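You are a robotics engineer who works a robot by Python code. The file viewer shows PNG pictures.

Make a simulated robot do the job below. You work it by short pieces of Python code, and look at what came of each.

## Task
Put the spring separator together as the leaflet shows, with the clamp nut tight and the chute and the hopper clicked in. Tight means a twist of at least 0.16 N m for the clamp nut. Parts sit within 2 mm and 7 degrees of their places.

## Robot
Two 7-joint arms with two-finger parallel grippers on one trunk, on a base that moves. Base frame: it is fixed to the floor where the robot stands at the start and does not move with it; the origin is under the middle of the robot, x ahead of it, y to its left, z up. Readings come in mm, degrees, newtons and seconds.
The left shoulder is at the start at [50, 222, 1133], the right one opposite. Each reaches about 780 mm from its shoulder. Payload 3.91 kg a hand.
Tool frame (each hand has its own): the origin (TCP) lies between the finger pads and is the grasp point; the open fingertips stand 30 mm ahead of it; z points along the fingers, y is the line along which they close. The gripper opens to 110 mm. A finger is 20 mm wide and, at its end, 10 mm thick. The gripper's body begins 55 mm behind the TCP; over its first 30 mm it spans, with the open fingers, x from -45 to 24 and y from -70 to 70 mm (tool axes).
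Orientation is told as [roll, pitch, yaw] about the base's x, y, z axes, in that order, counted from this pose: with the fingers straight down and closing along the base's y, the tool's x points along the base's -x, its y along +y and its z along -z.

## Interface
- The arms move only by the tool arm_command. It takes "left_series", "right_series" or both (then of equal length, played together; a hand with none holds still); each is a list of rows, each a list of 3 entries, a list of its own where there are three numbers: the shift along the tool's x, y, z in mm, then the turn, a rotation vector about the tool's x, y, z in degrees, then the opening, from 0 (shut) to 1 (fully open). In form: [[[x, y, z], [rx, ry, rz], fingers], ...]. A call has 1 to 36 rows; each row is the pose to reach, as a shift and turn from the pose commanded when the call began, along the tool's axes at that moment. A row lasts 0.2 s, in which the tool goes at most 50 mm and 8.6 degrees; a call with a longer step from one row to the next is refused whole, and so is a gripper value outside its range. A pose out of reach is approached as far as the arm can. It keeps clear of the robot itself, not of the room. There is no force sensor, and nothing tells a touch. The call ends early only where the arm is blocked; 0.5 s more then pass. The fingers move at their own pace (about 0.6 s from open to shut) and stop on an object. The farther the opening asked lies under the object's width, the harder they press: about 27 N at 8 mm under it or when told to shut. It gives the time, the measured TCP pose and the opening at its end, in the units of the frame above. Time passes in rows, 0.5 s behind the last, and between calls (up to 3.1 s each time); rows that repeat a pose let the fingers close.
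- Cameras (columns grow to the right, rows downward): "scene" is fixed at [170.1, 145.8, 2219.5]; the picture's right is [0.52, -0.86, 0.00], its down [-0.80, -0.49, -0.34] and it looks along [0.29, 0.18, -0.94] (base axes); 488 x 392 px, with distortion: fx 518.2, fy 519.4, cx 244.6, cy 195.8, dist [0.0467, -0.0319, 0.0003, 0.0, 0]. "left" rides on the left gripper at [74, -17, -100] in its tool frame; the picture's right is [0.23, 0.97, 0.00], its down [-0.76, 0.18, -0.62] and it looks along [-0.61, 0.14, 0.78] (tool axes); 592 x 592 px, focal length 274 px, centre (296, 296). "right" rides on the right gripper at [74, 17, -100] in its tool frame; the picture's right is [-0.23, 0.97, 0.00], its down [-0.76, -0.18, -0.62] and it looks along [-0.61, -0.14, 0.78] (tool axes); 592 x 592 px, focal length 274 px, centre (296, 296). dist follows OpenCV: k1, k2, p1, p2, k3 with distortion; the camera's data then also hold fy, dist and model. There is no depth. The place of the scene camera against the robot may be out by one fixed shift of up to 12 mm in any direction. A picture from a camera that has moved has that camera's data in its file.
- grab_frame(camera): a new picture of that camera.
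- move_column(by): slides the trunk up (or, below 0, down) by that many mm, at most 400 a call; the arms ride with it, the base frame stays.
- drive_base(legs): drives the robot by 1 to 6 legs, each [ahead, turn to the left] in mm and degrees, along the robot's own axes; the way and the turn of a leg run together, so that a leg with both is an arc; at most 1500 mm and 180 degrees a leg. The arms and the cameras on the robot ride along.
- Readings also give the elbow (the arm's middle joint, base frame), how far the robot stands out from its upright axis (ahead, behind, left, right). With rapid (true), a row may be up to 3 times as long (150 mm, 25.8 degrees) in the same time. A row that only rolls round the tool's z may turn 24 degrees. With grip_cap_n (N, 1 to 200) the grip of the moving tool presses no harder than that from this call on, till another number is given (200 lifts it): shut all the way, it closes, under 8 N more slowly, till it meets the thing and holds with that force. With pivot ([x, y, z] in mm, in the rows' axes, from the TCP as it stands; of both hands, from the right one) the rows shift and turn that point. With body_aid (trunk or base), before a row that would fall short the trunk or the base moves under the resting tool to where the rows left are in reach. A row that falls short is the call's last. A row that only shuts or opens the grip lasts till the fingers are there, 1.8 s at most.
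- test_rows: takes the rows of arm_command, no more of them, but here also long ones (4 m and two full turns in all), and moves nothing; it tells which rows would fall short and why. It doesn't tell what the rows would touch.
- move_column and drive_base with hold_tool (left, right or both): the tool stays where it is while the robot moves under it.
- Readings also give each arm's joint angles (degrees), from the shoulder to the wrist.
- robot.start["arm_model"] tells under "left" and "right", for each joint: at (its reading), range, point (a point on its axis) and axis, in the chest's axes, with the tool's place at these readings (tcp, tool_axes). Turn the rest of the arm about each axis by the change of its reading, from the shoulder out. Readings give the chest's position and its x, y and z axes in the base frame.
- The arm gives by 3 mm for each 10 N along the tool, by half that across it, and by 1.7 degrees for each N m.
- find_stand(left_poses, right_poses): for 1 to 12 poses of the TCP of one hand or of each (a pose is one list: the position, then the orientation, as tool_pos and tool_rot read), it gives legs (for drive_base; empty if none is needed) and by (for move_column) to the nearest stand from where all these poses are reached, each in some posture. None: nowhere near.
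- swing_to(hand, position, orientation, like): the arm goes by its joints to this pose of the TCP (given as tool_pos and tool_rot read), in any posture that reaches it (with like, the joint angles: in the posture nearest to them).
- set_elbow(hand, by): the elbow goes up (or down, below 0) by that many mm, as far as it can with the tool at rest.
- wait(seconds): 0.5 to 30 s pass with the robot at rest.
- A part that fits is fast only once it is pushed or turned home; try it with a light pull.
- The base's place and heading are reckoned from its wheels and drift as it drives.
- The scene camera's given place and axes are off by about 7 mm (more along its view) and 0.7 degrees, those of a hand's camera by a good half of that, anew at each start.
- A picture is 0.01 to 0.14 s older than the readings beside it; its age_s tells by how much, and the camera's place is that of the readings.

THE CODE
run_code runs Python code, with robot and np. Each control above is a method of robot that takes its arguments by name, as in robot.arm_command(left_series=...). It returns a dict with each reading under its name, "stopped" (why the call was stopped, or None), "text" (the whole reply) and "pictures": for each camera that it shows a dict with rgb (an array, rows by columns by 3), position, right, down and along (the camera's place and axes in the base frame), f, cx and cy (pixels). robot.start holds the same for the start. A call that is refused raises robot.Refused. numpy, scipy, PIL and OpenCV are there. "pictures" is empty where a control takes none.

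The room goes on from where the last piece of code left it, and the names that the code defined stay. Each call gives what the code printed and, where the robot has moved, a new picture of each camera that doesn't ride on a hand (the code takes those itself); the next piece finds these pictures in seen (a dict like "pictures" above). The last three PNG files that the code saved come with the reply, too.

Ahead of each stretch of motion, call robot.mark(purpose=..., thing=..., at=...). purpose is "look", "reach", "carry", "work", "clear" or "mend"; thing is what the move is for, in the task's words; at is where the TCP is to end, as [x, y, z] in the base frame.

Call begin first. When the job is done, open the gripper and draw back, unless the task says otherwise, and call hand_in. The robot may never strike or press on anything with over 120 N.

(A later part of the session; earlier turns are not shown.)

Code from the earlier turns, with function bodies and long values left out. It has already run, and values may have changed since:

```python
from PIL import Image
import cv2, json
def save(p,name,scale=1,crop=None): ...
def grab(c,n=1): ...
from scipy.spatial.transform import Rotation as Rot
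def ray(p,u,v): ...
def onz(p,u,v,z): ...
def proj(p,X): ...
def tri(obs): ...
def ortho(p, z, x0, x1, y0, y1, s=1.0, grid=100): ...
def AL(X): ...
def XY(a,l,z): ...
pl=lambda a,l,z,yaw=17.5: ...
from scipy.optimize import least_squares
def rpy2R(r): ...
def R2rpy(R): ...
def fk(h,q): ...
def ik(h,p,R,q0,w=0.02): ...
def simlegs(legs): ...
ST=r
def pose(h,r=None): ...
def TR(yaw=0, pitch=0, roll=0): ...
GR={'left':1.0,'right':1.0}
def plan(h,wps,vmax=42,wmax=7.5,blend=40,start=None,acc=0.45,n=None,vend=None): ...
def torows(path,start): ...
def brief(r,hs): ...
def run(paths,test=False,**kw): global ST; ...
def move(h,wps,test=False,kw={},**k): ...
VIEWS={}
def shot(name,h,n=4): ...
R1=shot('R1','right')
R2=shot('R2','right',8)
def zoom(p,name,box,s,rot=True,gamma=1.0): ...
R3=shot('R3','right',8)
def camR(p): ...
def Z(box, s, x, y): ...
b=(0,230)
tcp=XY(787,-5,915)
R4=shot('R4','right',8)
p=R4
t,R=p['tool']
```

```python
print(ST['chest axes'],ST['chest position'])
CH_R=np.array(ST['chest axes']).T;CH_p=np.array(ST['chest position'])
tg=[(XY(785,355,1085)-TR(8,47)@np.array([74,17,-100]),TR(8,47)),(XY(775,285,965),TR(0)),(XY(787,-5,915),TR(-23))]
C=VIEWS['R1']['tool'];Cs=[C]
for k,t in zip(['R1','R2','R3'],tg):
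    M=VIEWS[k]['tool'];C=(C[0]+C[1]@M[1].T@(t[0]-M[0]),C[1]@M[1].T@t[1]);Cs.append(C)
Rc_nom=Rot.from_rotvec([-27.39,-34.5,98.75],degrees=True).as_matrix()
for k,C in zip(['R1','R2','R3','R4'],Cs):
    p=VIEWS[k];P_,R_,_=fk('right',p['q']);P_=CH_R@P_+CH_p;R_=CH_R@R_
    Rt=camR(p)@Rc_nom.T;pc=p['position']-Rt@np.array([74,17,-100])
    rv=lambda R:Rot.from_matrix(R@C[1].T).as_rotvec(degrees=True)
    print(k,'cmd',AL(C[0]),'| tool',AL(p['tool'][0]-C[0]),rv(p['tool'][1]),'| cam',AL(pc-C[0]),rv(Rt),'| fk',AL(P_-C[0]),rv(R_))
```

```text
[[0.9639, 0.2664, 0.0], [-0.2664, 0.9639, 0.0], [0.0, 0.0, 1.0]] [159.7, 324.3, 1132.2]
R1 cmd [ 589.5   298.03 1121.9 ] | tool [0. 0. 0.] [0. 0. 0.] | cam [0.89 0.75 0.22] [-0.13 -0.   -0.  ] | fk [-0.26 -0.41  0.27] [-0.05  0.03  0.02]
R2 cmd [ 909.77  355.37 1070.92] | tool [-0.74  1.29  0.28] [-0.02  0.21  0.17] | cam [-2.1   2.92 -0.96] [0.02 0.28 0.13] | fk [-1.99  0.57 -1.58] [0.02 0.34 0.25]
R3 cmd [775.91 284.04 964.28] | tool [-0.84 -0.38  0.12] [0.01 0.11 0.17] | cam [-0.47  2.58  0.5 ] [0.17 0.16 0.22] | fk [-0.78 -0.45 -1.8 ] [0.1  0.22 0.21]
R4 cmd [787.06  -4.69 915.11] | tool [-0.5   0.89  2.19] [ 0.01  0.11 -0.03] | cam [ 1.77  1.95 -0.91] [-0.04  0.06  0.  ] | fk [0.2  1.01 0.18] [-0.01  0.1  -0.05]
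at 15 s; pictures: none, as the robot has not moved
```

```python
from PIL import ImageDraw
def rimg(p): return p['rgb'][::-1,::-1]
def tile(items,name,cols=2,gamma=0.8):
    """items: (view,box,scale[,overlay pts list]) in rotated-picture continuous coords, with tick labels"""
    ims=[]
    for it in items:
        p,box,s=it[:3];a=(255*(rimg(p)/255.)**gamma).astype(np.uint8)
        im=Image.fromarray(a).crop(box);im=im.resize((im.width*s,im.height*s),Image.BICUBIC);d=ImageDraw.Draw(im)
        st=10 if s>=5 else 50
        for x in range(-(-box[0]//st)*st,box[2],st): d.line([((x-box[0])*s,0),((x-box[0])*s,8)],fill='yellow');d.text(((x-box[0])*s+2,8),str(x),fill='yellow')
        for y in range(-(-box[1]//st)*st,box[3],st): d.line([(0,(y-box[1])*s),(8,(y-box[1])*s)],fill='yellow');d.text((10,(y-box[1])*s-4),str(y),fill='yellow')
        for ov in it[3:]:
            for pts,col in ov:
                for u,v in np.atleast_2d(pts):
                    x,y=(u-box[0])*s,(v-box[1])*s;d.ellipse([x-1.2,y-1.2,x+1.2,y+1.2],fill=col)
        ims.append(im)
    W=max(i.width for i in ims);H=max(i.height for i in ims);rows=-(-len(ims)//cols)
    out=Image.new('RGB',(W*min(cols,len(ims)),H*rows))
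    for k,i in enumerate(ims): out.paste(i,(W*(k%cols),H*(k//cols)))
    out.save(name)
tile([(R3,(145,325,205,385),10),(R3,(365,285,425,345),10),(R4,(185,320,245,380),10),(R4,(330,290,390,350),10)],'a.png')
tile([(R4,(210,320,370,480),8)],'b.png')
tile([(R4,(390,225,592,580),4)],'c.png')
```

```text
at 15 s; pictures: a.png, b.png, c.png
```

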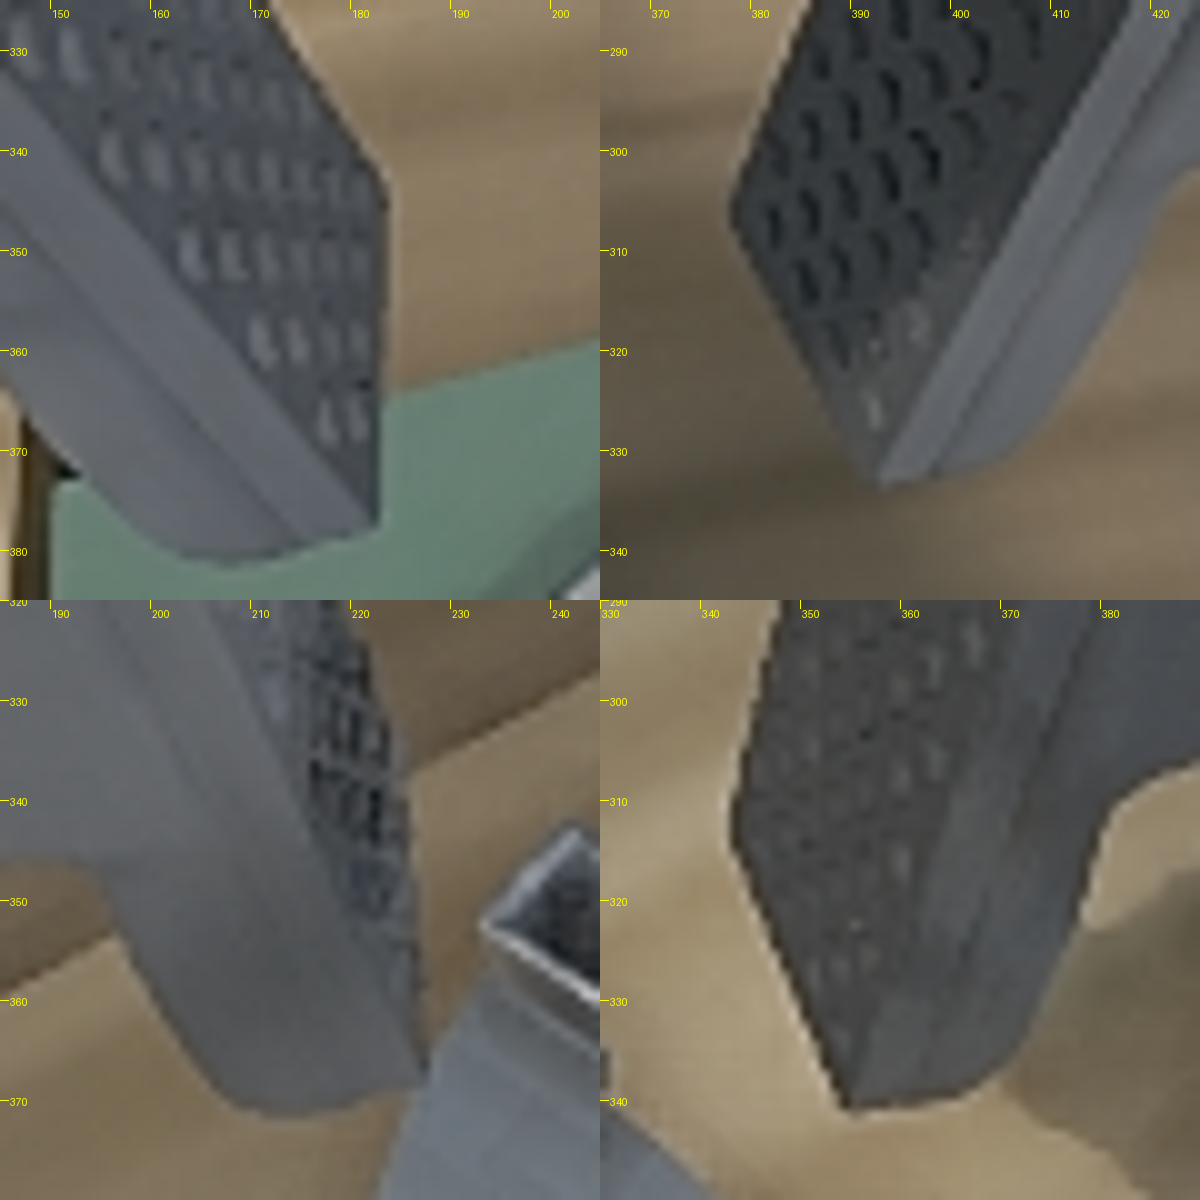

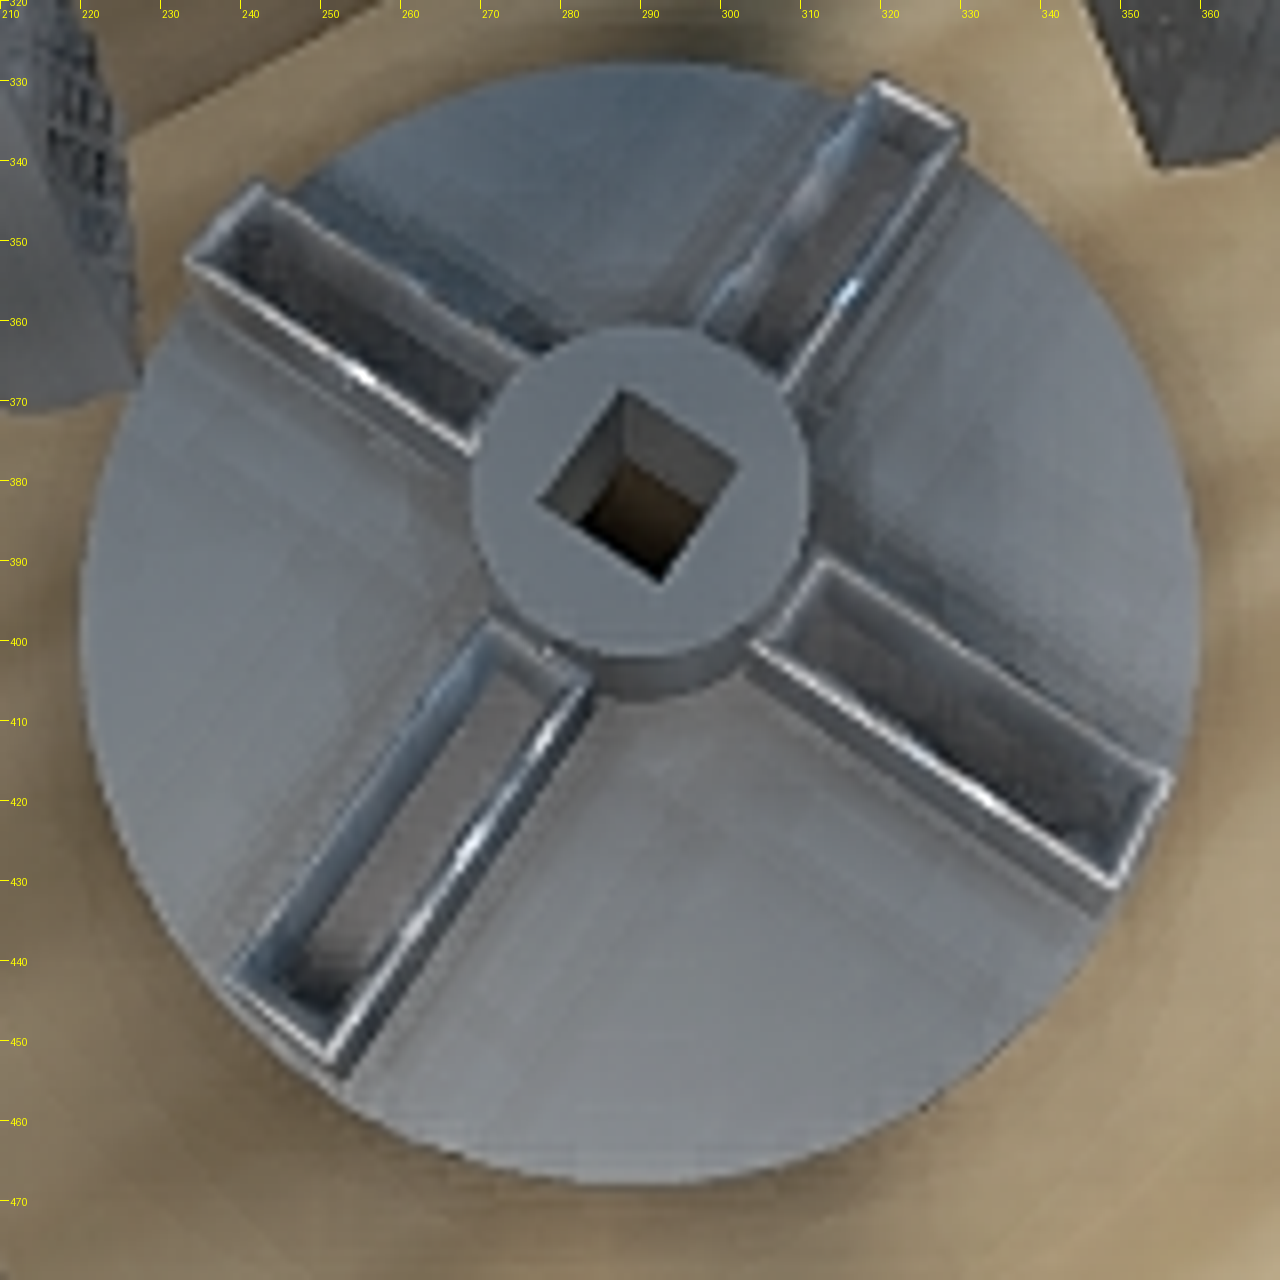

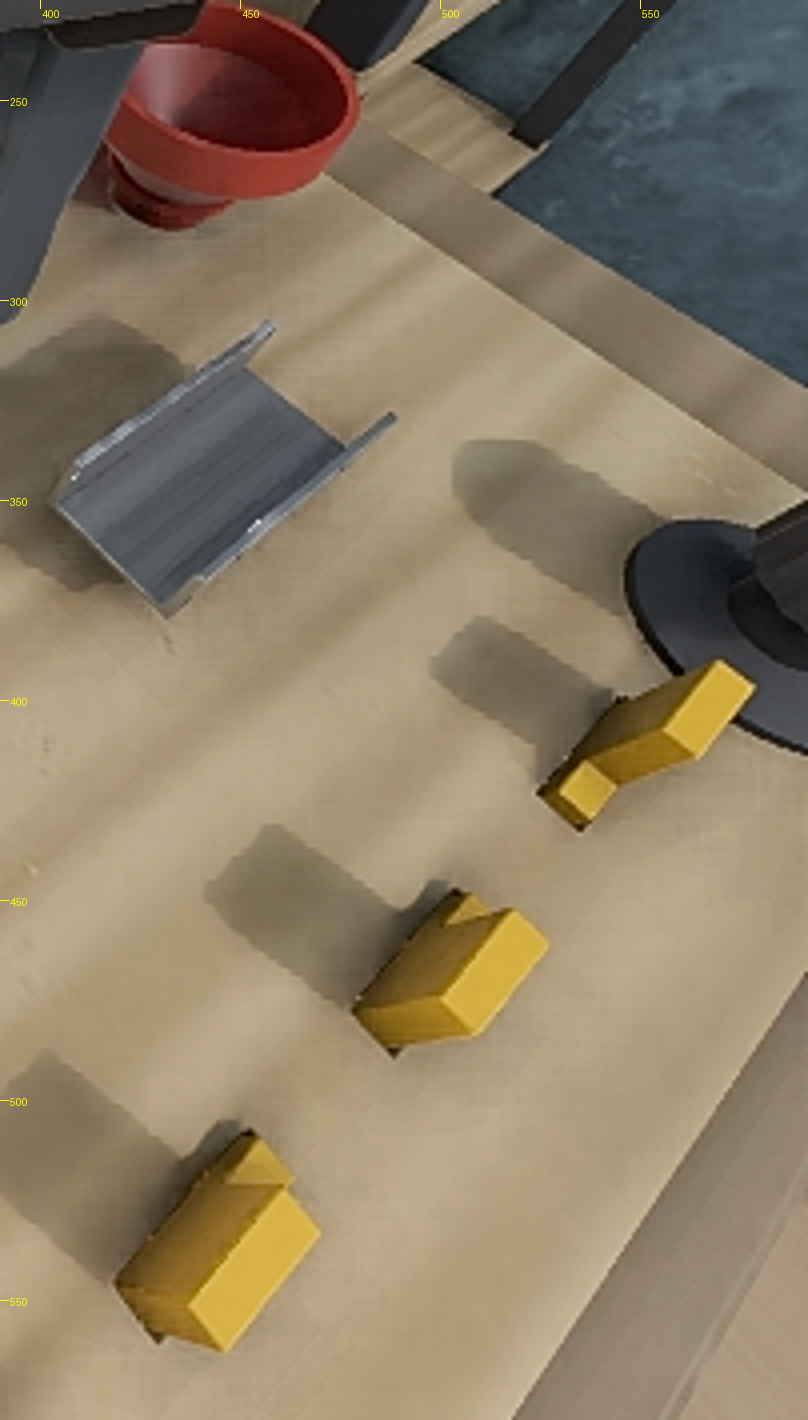

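```python
def around(p,u,v,r=15,s=10): return (p,(int(u-r),int(v-r),int(u+r),int(v+r)),s)
f1=lambda x,y:(592-x/2,592-y/2)
f3=lambda x,y:(x/3,230+y/3)
A=[around(R1,*f1(*q)) for q in [(533,492),(591,615),(773,571),(749,424),(449,641),(345,445),(795,584),(777,441),(553,663),(600,548),(683,545),(33,516)]]
A+=[around(R3,*f3(*q)) for q in [(1277,799),(1025,279),(450,430),(1365,197),(425,850),(1085,125),(10,295),(1008,530)]]
tile(A,'a.png',5)
A=[around(R4,*f3(*q)) for q in [(497,423),(97,427),(55,45)]]+[around(R2,478,260),around(R2,93,329)]
tile(A,'b.png',5)
tile([(R1,(410,295,580,350),9),(R1,(410,235,530,305),9)],'c.png',1)
```

```text
at 15 s; pictures: a.png, b.png, c.png
```

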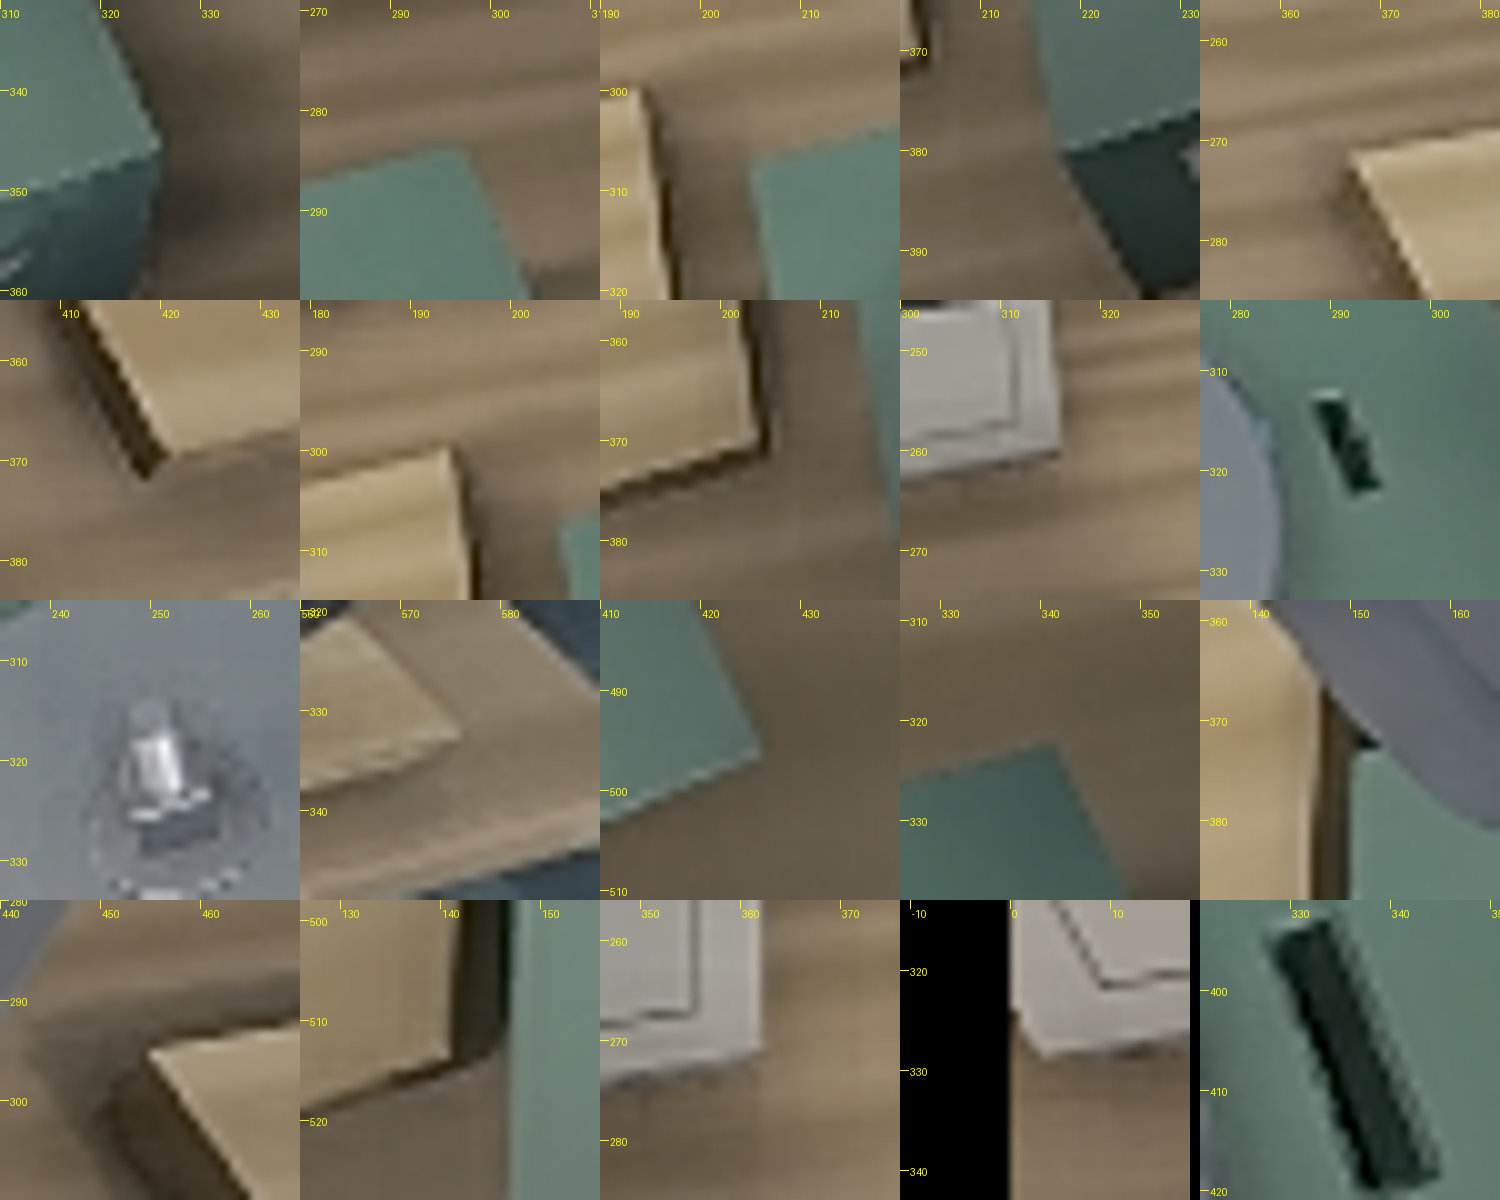

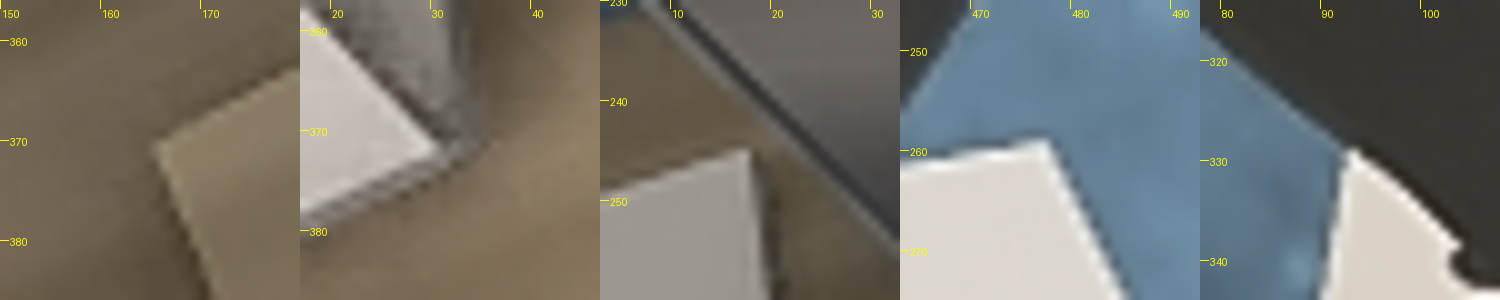

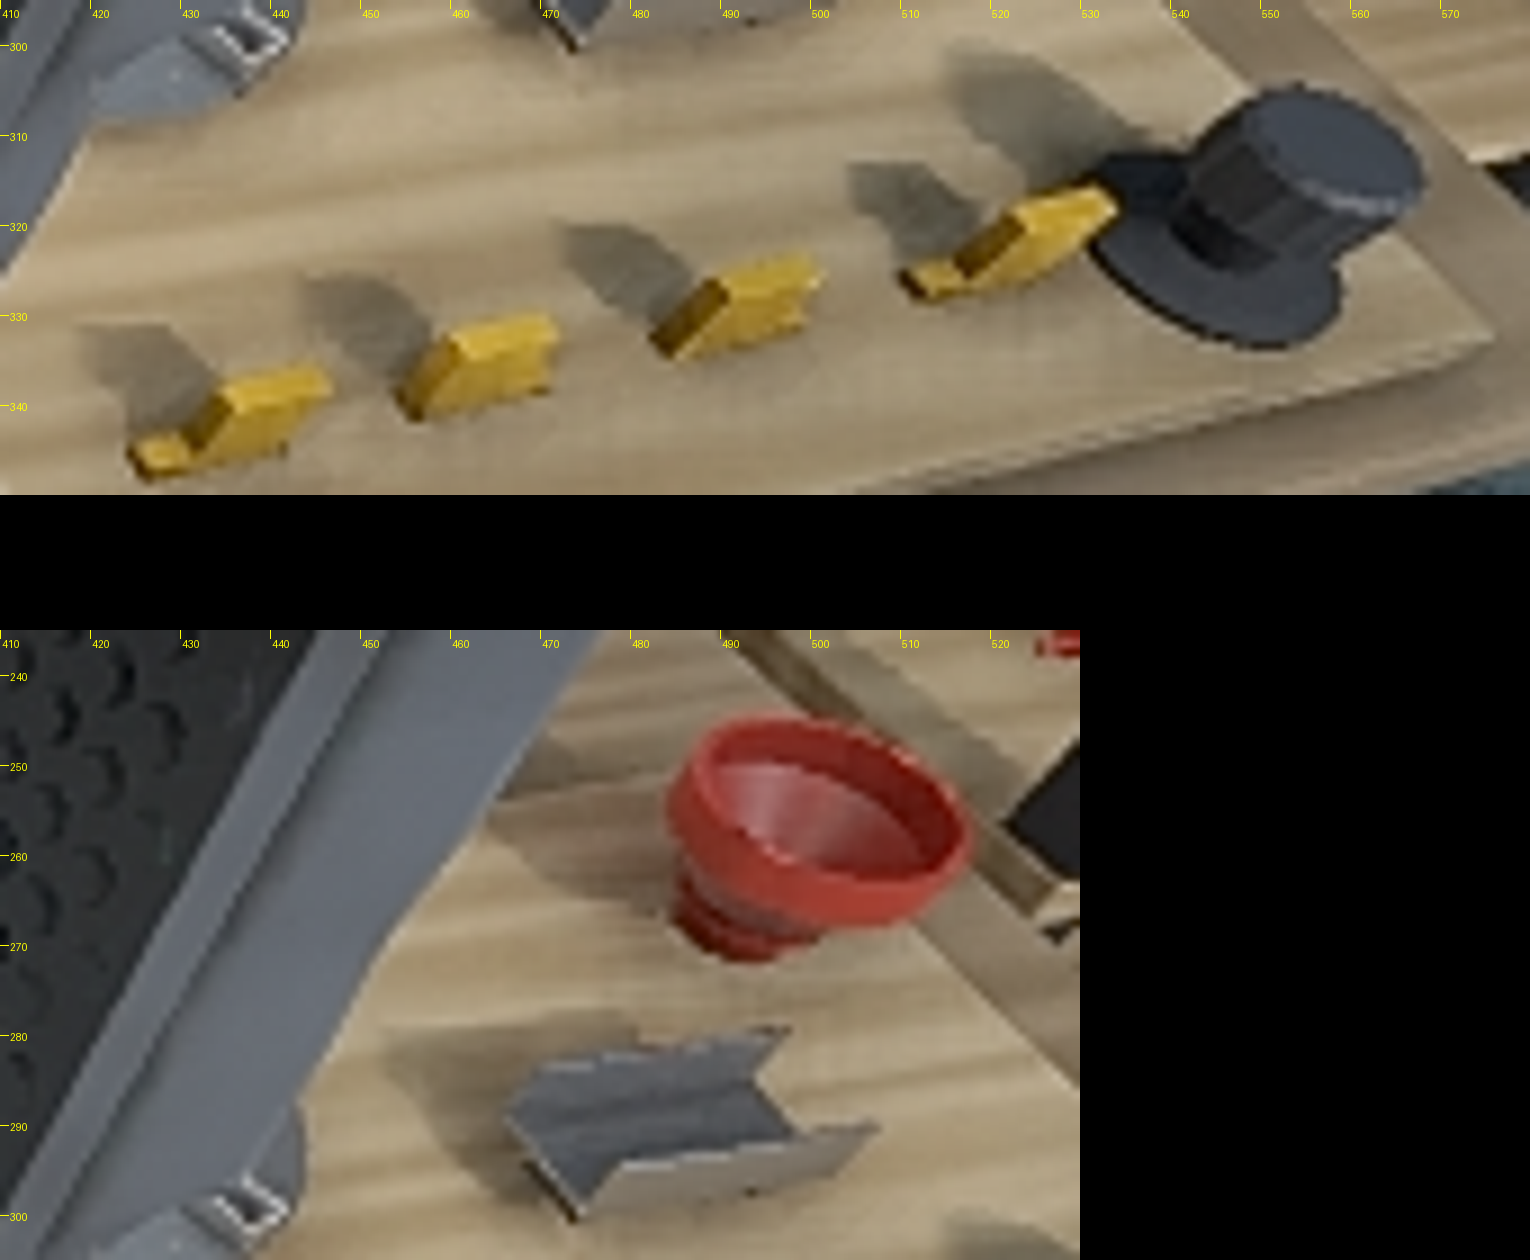

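```python
RT=Rot.from_euler('z',17.5,degrees=True).as_matrix()   # table frame -> base
F=273.8
CAM={'right':[np.array([74.,17,-100]),Rc_nom],'left':[np.array([74.,-17,-100]),Rot.from_rotvec([-32.53,-25.77,73.65],degrees=True).as_matrix()]}
CAM0={k:list(v) for k,v in CAM.items()}
dR=Rot.from_rotvec([0,0.12,0.08],degrees=True).as_matrix()
for k,C in zip(['R1','R2','R3','R4'],Cs): VIEWS[k]['cmd']=(C[0]+RT@np.array([-0.6,0.4,0]),dR@C[1])
VIEWS['L1']['cmd']=VIEWS['L1']['tool']
CMD={'right':VIEWS['R4']['cmd'],'left':VIEWS['L1']['cmd']}
def toT(P): return RT.T@P[0],RT.T@P[1]
def pj_tool(cam,X):
    Y=(np.atleast_2d(X)-cam[0])@cam[1];return 296-F*Y[:,:2]/Y[:,2:]
def pj(T,cam,X): return pj_tool(cam,(np.atleast_2d(X)-T[0])@T[1])
def bx(b,s,pts): return [(b[0]+x/s,b[1]+y/s) for x,y in pts]
OBS={'R1':dict(bFR=(326.2,345.3),bBR=(296.4,283.5),bBL=(204.8,306.7),bFL=(217.8,380.2),rbBL=(366.9,271.5),lbFR=(203.8,369.7),leafBR=(315.7,260.0),leafBRin=(311.5,257.0),slot=(291.6,317.3),stud=(249.9,315.7)),
'R3':dict(bFR=(426.2,496.4),bBR=(341.4,322.0),bBL=(150.2,373.2),rbBL=(454.8,295.1),lbFR=(141.0,513.6),leafBR=(362.1,270.7),leafBRin=(355.5,267.2),slot=(336.1,406.4),stud=(241.4,420.6)),
'R4':dict(rbBL=(165.3,370.6),leafBR=(31,372.3))}
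del OBS['R1']['bFL']
nm=['h1','h2','h3','h4','rA1','rA2','rD1','rD2']
OBS['R3'].update(zip(nm,bx((480,275),10,[(803,466),(868,408),(1002,492),(940,551),(385,205),(437,168),(562,695),(670,772)])))
OBS['R4'].update(zip(nm,bx((210,320),8,[(538,499),(622,388),(740,465),(661,584),(185,260),(258,182),(228,978),(330,1062)])))
nm=['B2','B3','B4','c1','c2','c3','c4']
OBS['R4'].update(zip(nm,bx((390,225),4,[(253,1269),(494,971),(709,708),(53,503),(167,617),(272,324),(393,416)])))
OBS['R1'].update(zip(nm,bx((410,295),9,[(505,338),(768,278),(1062,208)])+bx((410,235-70),9,[(503,1117),(583,1215),(787,1028),(875,1128)])))
FING={'right':[(109.9,1,1,182.8,377.8),(109.9,1,-1,184.0,344.0),(109.9,-1,1,392.7,334.0),(109.9,-1,-1,377.5,306.2),(66.1,1,1,227.7,368.2),(66.1,-1,1,354.3,341.2),(66.1,-1,-1,342.5,312.6)],'left':[]}
def vray(T,cam,u,v):
    d=T[1]@cam[1]@np.array([(296-u)/F,(296-v)/F,1]);return T[0]+T[1]@cam[0],d/np.linalg.norm(d)
def vT(k): return VIEWS[k].get('T') or toT(VIEWS[k]['cmd'])
def vz(k,u,v,z):
    o,d=vray(vT(k),CAM[VIEWS[k]['hand']],u,v);return o+d*(z-o[2])/d[2]
def vtri(obs):
    A=np.zeros((3,3));b=np.zeros(3);R=[]
    for k,u,v in obs:
        o,d=vray(vT(k),CAM[VIEWS[k]['hand']],u,v);M=np.eye(3)-np.outer(d,d);A+=M;b+=M@o;R.append((o,M))
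    X=np.linalg.solve(A,b);return X,np.array([np.linalg.norm(M@(X-o)) for o,M in R])
def vp(k,X): return pj(vT(k),CAM[VIEWS[k]['hand']],X)
def pert(T,d): return T[0]+d[:3],Rot.from_rotvec(d[3:],degrees=True).as_matrix()@T[1]
PTS={}
def BA(extra=None,verbose=True,sp=0.5,sr=0.12):
    vs=list(OBS);names=sorted({n for k in vs for n in OBS[k] if sum(n in OBS[j] for j in vs)>1})
    X0=np.array([vtri([(k,*OBS[k][n]) for k in vs if n in OBS[k]])[0] for n in names])
    def un(x): return {'right':pert(CAM0['right'],x[:6]),'left':pert(CAM0['left'],x[6:12])},x[12:15],{k:pert(toT(VIEWS[k]['cmd']),x[15+6*i:21+6*i]) for i,k in enumerate(vs)},dict(zip(names,x[15+6*len(vs):].reshape(-1,3)))
    def f(x,det=False):
        cam,fg,T,X=un(x);r=[x[:3]/2.5,x[3:6]/0.3,x[6:9]/2.5,x[9:12]/0.3,fg/np.array([0.5,0.5,0.3])];D={}
        for i,k in enumerate(vs):
            s=VIEWS[k].get('sig',1);r+= [x[15+6*i:18+6*i]/sp/s,x[18+6*i:21+6*i]/sr/s]
            ns=[n for n in OBS[k] if n in X]
            if not ns: continue
            e=pj(T[k],cam[VIEWS[k]['hand']],np.array([X[n] for n in ns]))-np.array([OBS[k][n] for n in ns]);r.append(e.ravel()/0.35);D[k]=dict(zip(ns,e))
        for h in FING:
            for w,sy,sx,u,v in FING[h]:
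                e=pj_tool(cam[h],[sx*(10+fg[0]),sy*(w/2+fg[2]),30+fg[1]])[0]-(u,v);r.append(e/0.4);D.setdefault('f'+h,{})[(w,sy,sx)]=e
        if extra: r.append(np.array(extra(X)))
        return D if det else np.concatenate(r)
    s=least_squares(f,np.r_[np.zeros(15+6*len(vs)),X0.ravel()],loss='soft_l1',f_scale=2)
    cam,fg,T,X=un(s.x);CAM.update(cam);PTS.update(X)
    for k in vs: VIEWS[k]['T']=T[k]
    sd=np.sqrt(np.diag(np.linalg.inv(s.jac.T@s.jac)))
    print('cost',round(s.cost,1),'camR',s.x[:6],'sd',sd[:6],'camL',s.x[6:12],'fg',fg)
    for i,k in enumerate(vs): print(k,s.x[15+6*i:21+6*i])
    for k,d in f(s.x,True).items():
        bad={n:e.round(1).tolist() for n,e in d.items() if np.linalg.norm(e)>0.8}
        if bad: print('res',k,bad)
    if verbose:
        for n in names: print(n,X[n])
BA()
```

```text
cost 14.4 camR [-1.24 -3.46  0.41  0.08 -0.01  0.04] sd [0.58 0.39 0.89 0.13 0.17 0.1 ] camL [-0.  0.  0.  0. -0. -0.] fg [-0.4  -0.02  0.37]
R1 [-0.05 -0.11  0.18 -0.09 -0.04 -0.18]
R3 [-0.31 -0.03 -0.38  0.05  0.12  0.06]
R4 [ 0.37  0.13  0.18  0.06 -0.08 -0.04]
B2 [669.25 -20.69 829.1 ]
B3 [667.56 -77.27 828.66]
B4 [ 665.76 -142.25  829.37]
bBL [809.24 386.78 863.72]
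bBR [822.08 228.7  860.08]
bFR [692.47 220.   860.75]
c1 [756.44 -91.09 818.94]
c2 [728.67 -89.   820.1 ]
c3 [ 754.7  -152.77  830.9 ]
c4 [ 727.53 -153.45  829.26]
h1 [788.84   5.69 833.38]
h2 [792.71  -5.66 833.81]
h3 [781.04  -9.68 834.18]
h4 [776.92   1.6  833.84]
lbFR [728.12 407.42 809.23]
leafBR [924.93 156.64 802.96]
leafBRin [926.12 166.82 811.78]
rA1 [828.3   18.88 830.22]
rA2 [831.52   9.41 830.11]
rD1 [773.41  44.7  829.46]
rD2 [763.99  41.33 829.69]
rbBL [857.48  67.43 809.51]
slot [754.52 255.94 860.24]
stud [750.68 318.96 894.38]
at 15 s; pictures: none, as the robot has not moved
```

```python
from scipy.ndimage import map_coordinates,gaussian_filter
def vortho(k,z,c,r,s=10,gamma=0.8,T=None):
    a=c[0]+r-(np.arange(int(2*r*s))+.5)/s;l=c[1]+r-(np.arange(int(2*r*s))+.5)/s
    A,L=np.meshgrid(a,l,indexing='ij');X=np.stack([A.ravel(),L.ravel(),np.full(A.size,z)],-1)
    uv=(pj(T or vT(k),CAM[VIEWS[k]['hand']],X)-0.5).reshape(*A.shape,2).astype(np.float32)
    im=cv2.remap(np.ascontiguousarray(rimg(VIEWS[k])),uv[...,0],uv[...,1],cv2.INTER_CUBIC)
    im=(255*(im/255.)**gamma).astype(np.uint8);st=10 if s>=4 else 20
    for x in np.arange(np.ceil((c[0]-r)/st)*st,c[0]+r,st):
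        y=int(round((c[0]+r-x)*s));im[y:y+1,::8]=(255,255,0);cv2.putText(im,str(int(x)),(2,y-2),0,0.4,(255,255,0),1)
    for x in np.arange(np.ceil((c[1]-r)/st)*st,c[1]+r,st):
        y=int(round((c[1]+r-x)*s));im[::8,y:y+1]=(255,255,0);cv2.putText(im,str(int(x)),(y+2,12),0,0.4,(255,255,0),1)
    return im
def sv(name,*ims): Image.fromarray(np.concatenate(ims,1)).save(name)
def circ(c,r,z,a0=0,a1=360,n=60):
    t=np.radians(np.linspace(a0,a1,n,endpoint=(a1-a0)%360!=0));return np.stack([c[0]+r*np.cos(t),c[1]+r*np.sin(t),np.full(n,z)],1),np.stack([-np.sin(t),np.cos(t),0*t],1)
def line(p,q,n=12,m=0.1):
    p=np.array(p,float);q=np.array(q,float);t=np.linspace(m,1-m,n)[:,None];return p+(q-p)*t,np.tile((q-p)/np.linalg.norm(q-p),(n,1))
def cat(L): return np.concatenate([x[0] for x in L]),np.concatenate([x[1] for x in L])
def loc(c,yaw,P):
    P=np.atleast_2d(np.array(P,float));R=Rot.from_euler('z',yaw,degrees=True).as_matrix();return (P@R.T+np.r_[c[:2],0 if len(c)<3 else c[2]]).squeeze()
def rect(c,yaw,x0,x1,y0,y1,z,n=8,sides=(0,1,2,3),m=0.15):
    q=loc(c[:2],yaw,[[x0,y0,z],[x1,y0,z],[x1,y1,z],[x0,y1,z]]);return cat([line(q[i],q[(i+1)%4],n,m) for i in sides])
def find_edges(k,uv,nrm,rad,thr=4):
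    p=VIEWS[k]
    if 'g' not in p: p['g']=gaussian_filter(rimg(p).astype(float),(0.6,0.6,0))
    t=np.arange(-rad-1,rad+1.01,0.25);tan=np.stack([-nrm[:,1],nrm[:,0]],1);prof=0
    for o in (-1,0,1):
        S=uv[:,None]+t[None,:,None]*nrm[:,None]+o*tan[:,None]-0.5
        prof=prof+np.stack([map_coordinates(p['g'][...,c],[S[...,1],S[...,0]],order=1,mode='nearest') for c in range(3)],-1)/3
    g=np.linalg.norm(prof[:,4:]-prof[:,:-4],axis=-1);tt=t[2:-2];i=np.clip(g.argmax(1),1,len(tt)-2);j=np.arange(len(i))
    a,b,c=g[j,i-1],g[j,i],g[j,i+1];off=tt[i]+0.25*np.clip(0.5*(a-c)/np.minimum(a-2*b+c,-1e-9),-1,1)
    ok=(b>thr)&(np.abs(off)<rad)&(uv>3).all(1)&(uv<589).all(1)
    return uv+off[:,None]*nrm,ok
def efit(model,x0,views,prior=None,rads=(4,2.5,1.5),proj=None,quiet=False):
    """model(x,k)->(pts,tangents)"""
    x=np.array(x0,float);x0=x.copy();pr=proj or (lambda k,X,x:vp(k,X))
    for rad in rads:
        D={}
        for k in views:
            P_,T_=model(x,k);uv=pr(k,P_,x);t=pr(k,P_+0.1*T_,x)-uv;t/=np.linalg.norm(t,axis=1)[:,None];n=np.stack([-t[:,1],t[:,0]],1)
            e,ok=find_edges(k,uv,n,rad);D[k]=(e,n,ok)
        def f(x):
            r=[(((pr(k,model(x,k)[0],x)-e)*n).sum(1))[ok]/0.3 for k,(e,n,ok) in D.items()]
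            if prior is not None: r.append((x-x0)/np.array(prior))
            return np.concatenate(r)
        s=least_squares(f,x,loss='cauchy',f_scale=1.2,x_scale=1.0);x=s.x
    if not quiet:
        try: sd=np.sqrt(np.diag(np.linalg.inv(s.jac.T@s.jac)))
        except: sd=None
        print('fit',x,'sd',sd,'med px',round(np.median(np.abs(s.fun))*0.3,2),'n',len(s.fun))
    return x
def m_rot(x,k):
    c=x[:2];L=[circ(c,x[4],x[3],n=40),rect(c,x[2],-x[5],x[5],-x[5],x[5],x[3],n=5)]
    L+=[circ(c,x[6],x[7],x[2]+90*i+12,x[2]+90*i+78,14) for i in (range(4) if k=='R4' else [2,3])]
    return cat(L)
xr=efit(m_rot,[784.9,-2,19,833.8,14,6.15,48,823],['R4','R3'],prior=[3,3,3,1,2,1,3,4])
def m_base(x,k):
    # c(2), yaw, ztop, x0,x1,y0,y1, platter r, z
    c=x[:2];L=[circ(c,x[8],x[9],n=80)]
    L+=[rect(c,x[2],x[4],x[5],x[6],x[7],x[3],n=25,m=0.03)]
    return cat(L)
xb=efit(m_base,[750.7,319,4,860.3,-65,65,-95,65,51,867],['R1','R3'],prior=[3,3,3,1,4,4,4,4,3,3],rads=(6,4,2.5,1.5))
tile([(R4,(210,320,370,480),5,[(vp('R4',m_rot(xr,'R4')[0]),'red')]),(R3,(490,275,592,385),7,[(vp('R3',m_rot(xr,'R3')[0]),'red')])],'a.png')
tile([(R3,(135,310,440,592),3,[(vp('R3',m_base(xb,'R3')[0]),'red')]),(R1,(195,275,335,395),6,[(vp('R1',m_base(xb,'R1')[0]),'red')])],'b.png')
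sv('c.png',vortho('R4',830,xr[:2],55,10))
```

```text
fit [785.    -2.09  19.39 833.41  14.53   6.22  49.46 821.34] sd [0.04 0.05 0.81 0.08 0.04 0.05 0.05 0.17] med px 0.11 n 189
fit [750.97 319.05   3.96 859.71 -65.38  64.69 -95.3   64.85  49.84 864.11] sd [0.09 0.05 0.04 0.19 0.1  0.17 0.1  0.1  0.08 0.29] med px 0.13 n 358
at 15 s; pictures: a.png, b.png, c.png
```

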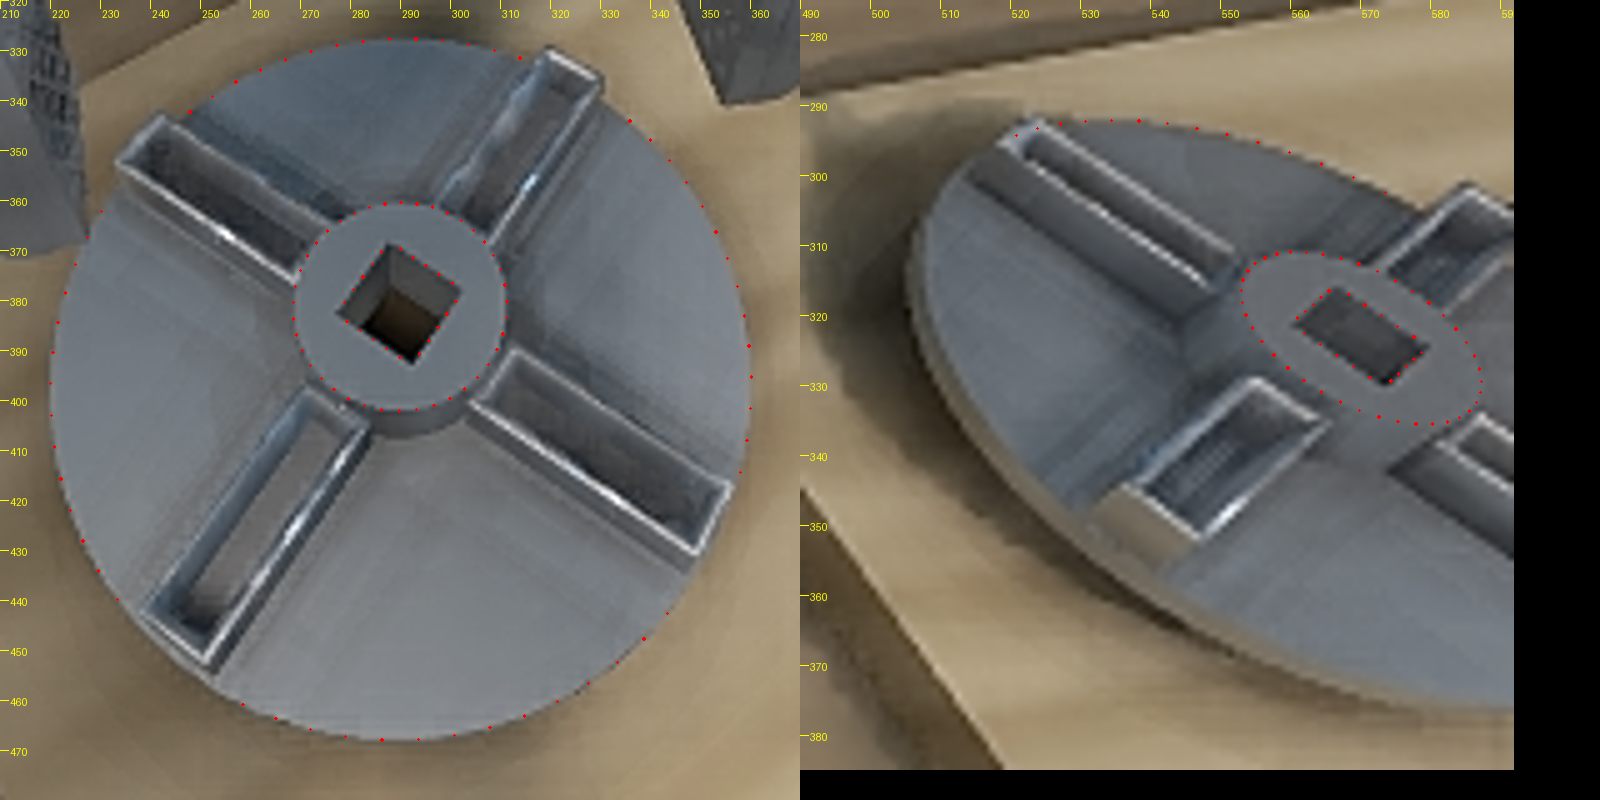

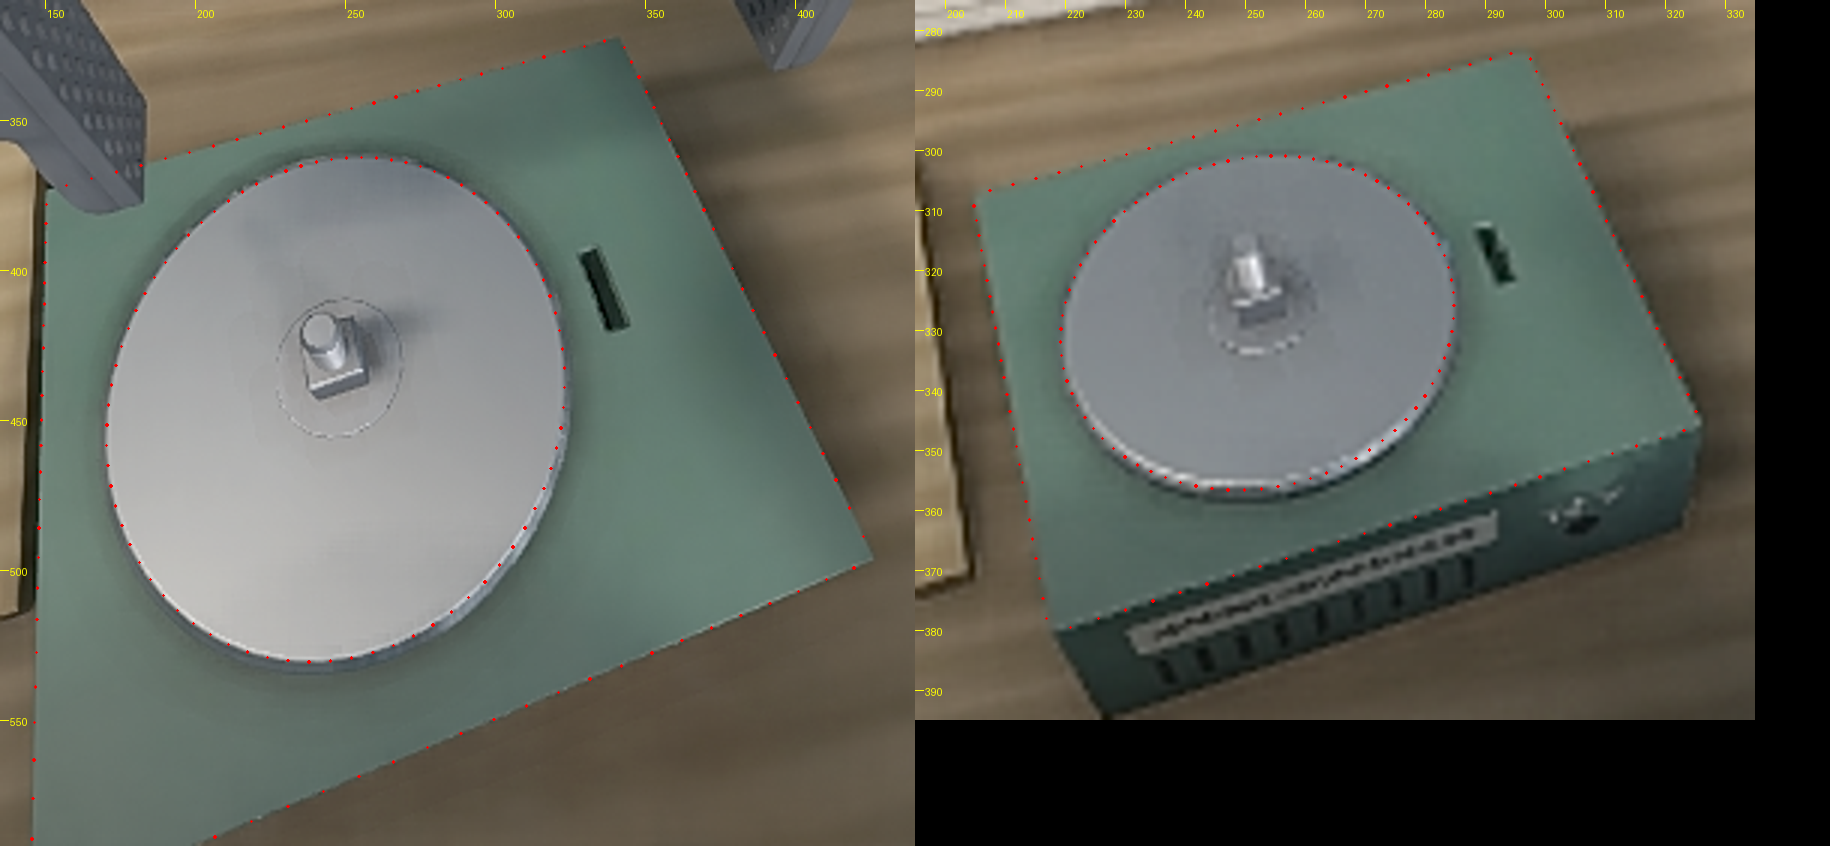

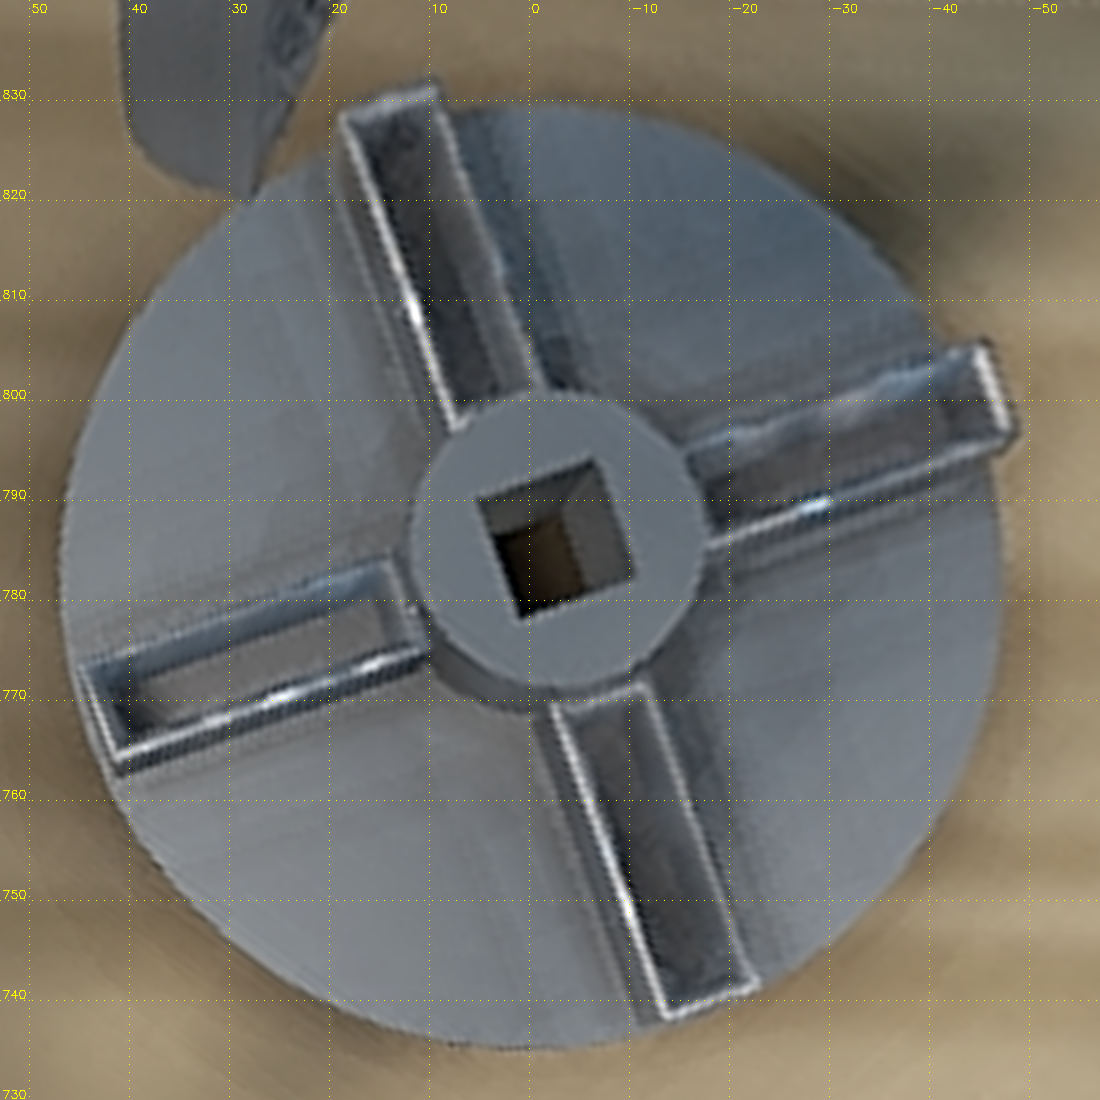

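```python
def run(paths,test=False,**kw):
    global ST
    n=max(len(v) for v in paths.values());paths={h:list(v)+[v[-1]]*(n-len(v)) for h,v in paths.items()}
    if test:
        r=robot.test_rows(**{h+'_series':torows(v[:36],CMD[h]) for h,v in paths.items()});print(n,'rows',r['text']);return r
    for i in range(0,n,36):
        r=robot.arm_command(**{h+'_series':torows(v[i:i+36],CMD[h]) for h,v in paths.items()},**kw)
        ST=r
        for h,v in paths.items(): GR[h]=v[i:i+36][-1][2];CMD[h]=v[i:i+36][-1][:2]
        if r['stopped']:
            print(r['text'])
            for h in paths: CMD[h]=pose(h)
            break
    for h in paths:
        p,R=pose(h);P_,R_,_=fk(h,r[h+'_joint angles']);P_=np.array(r['chest axes']).T@P_+np.array(r['chest position'])
        print(h,'cmd',AL(CMD[h][0]),'yaw',round(R2rpy(CMD[h][1])[2]-17.5,1),'read-cmd',AL(p-CMD[h][0]),'fk-cmd',AL(P_-CMD[h][0]),'rot',Rot.from_matrix(RT.T@R@CMD[h][1].T@RT).as_rotvec(degrees=True),'w',r[h+'_gripper_width'],'q',r[h+'_joint angles'])
    print(n,'rows t',r['time_s'],'stopped',r['stopped'],'chest z',r['chest position'][2]);return r
def pl(h,wps,start=None,g0=None,**k):
    old=GR[h]
    if g0 is not None: GR[h]=g0
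    out=plan(h,wps,start=start or CMD[h],**k);GR[h]=old;return out
def ext(h,path,wps,**k): return path+pl(h,wps,start=path[-1][:2],g0=path[-1][2],**k)
def grip(path,g,n=1,h=None):
    last=path[-1] if path else CMD[h];return path+[(last[0],last[1],g)]*n
def move(h,wps,test=False,kw={},**k): return run({h:pl(h,wps,**k)},test=test,**kw)
def shot(name,h,n=6):
    p=grab(h,n);p['tool']=pose(h);p['hand']=h;p['w']=ST[h+'_gripper_width'];p['q']=ST[h+'_joint angles'];p['cmd']=CMD[h];VIEWS[name]=p;return p
sq=bx((200,385),12,[(460,655),(672,580),(632,372),(500,703),(695,630)])
for z in (874,877,879): print(z,[loc((0,0),-3.96,vz('R3',*q,z)-[750.97,319.05,0]) for q in sq[:3]])
print([loc((0,0),-3.96,vz('R3',*q,865)-[750.97,319.05,0]) for q in sq[3:]])
g=XY(784.8,-2.2,852.5)
robot.mark(purpose='reach',thing='rotor',at=g.tolist())
path=pl('right',[(XY(784.8,-2.2,880),TR(-25.2),0.48),(g,None,0.48,15)])
run({'right':grip(path,0,2)})
R5=shot('R5','right');tile([(R5,(100,230,500,592),3)],'a.png')
```

```text
874 [array([ -4.77,   5.86, 874.  ]), array([ -4.52,  -5.42, 874.  ]), array([  6.33,  -5.49, 874.  ])]
877 [array([ -5.48,   5.49, 877.  ]), array([ -5.24,  -5.61, 877.  ]), array([  5.44,  -5.68, 877.  ])]
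879 [array([ -5.96,   5.24, 879.  ]), array([ -5.72,  -5.74, 879.  ]), array([  4.84,  -5.81, 879.  ])]
[array([ -5.58,   5.31, 865.  ]), array([ -5.18,  -5.52, 865.  ])]
right cmd [784.8  -2.2 852.5] yaw -25.2 read-cmd [1.59 1.18 0.8 ] fk-cmd [ 0.74 -0.25  0.7 ] rot [ 0.05 -0.13  0.1 ] w 34.1 q [82.1, 36.7, -94.1, 69.7, -92.9, 79.5, -123.5]
6 rows t 16.5 stopped None chest z 1132.2
at 17 s; pictures: scene, a.png
```

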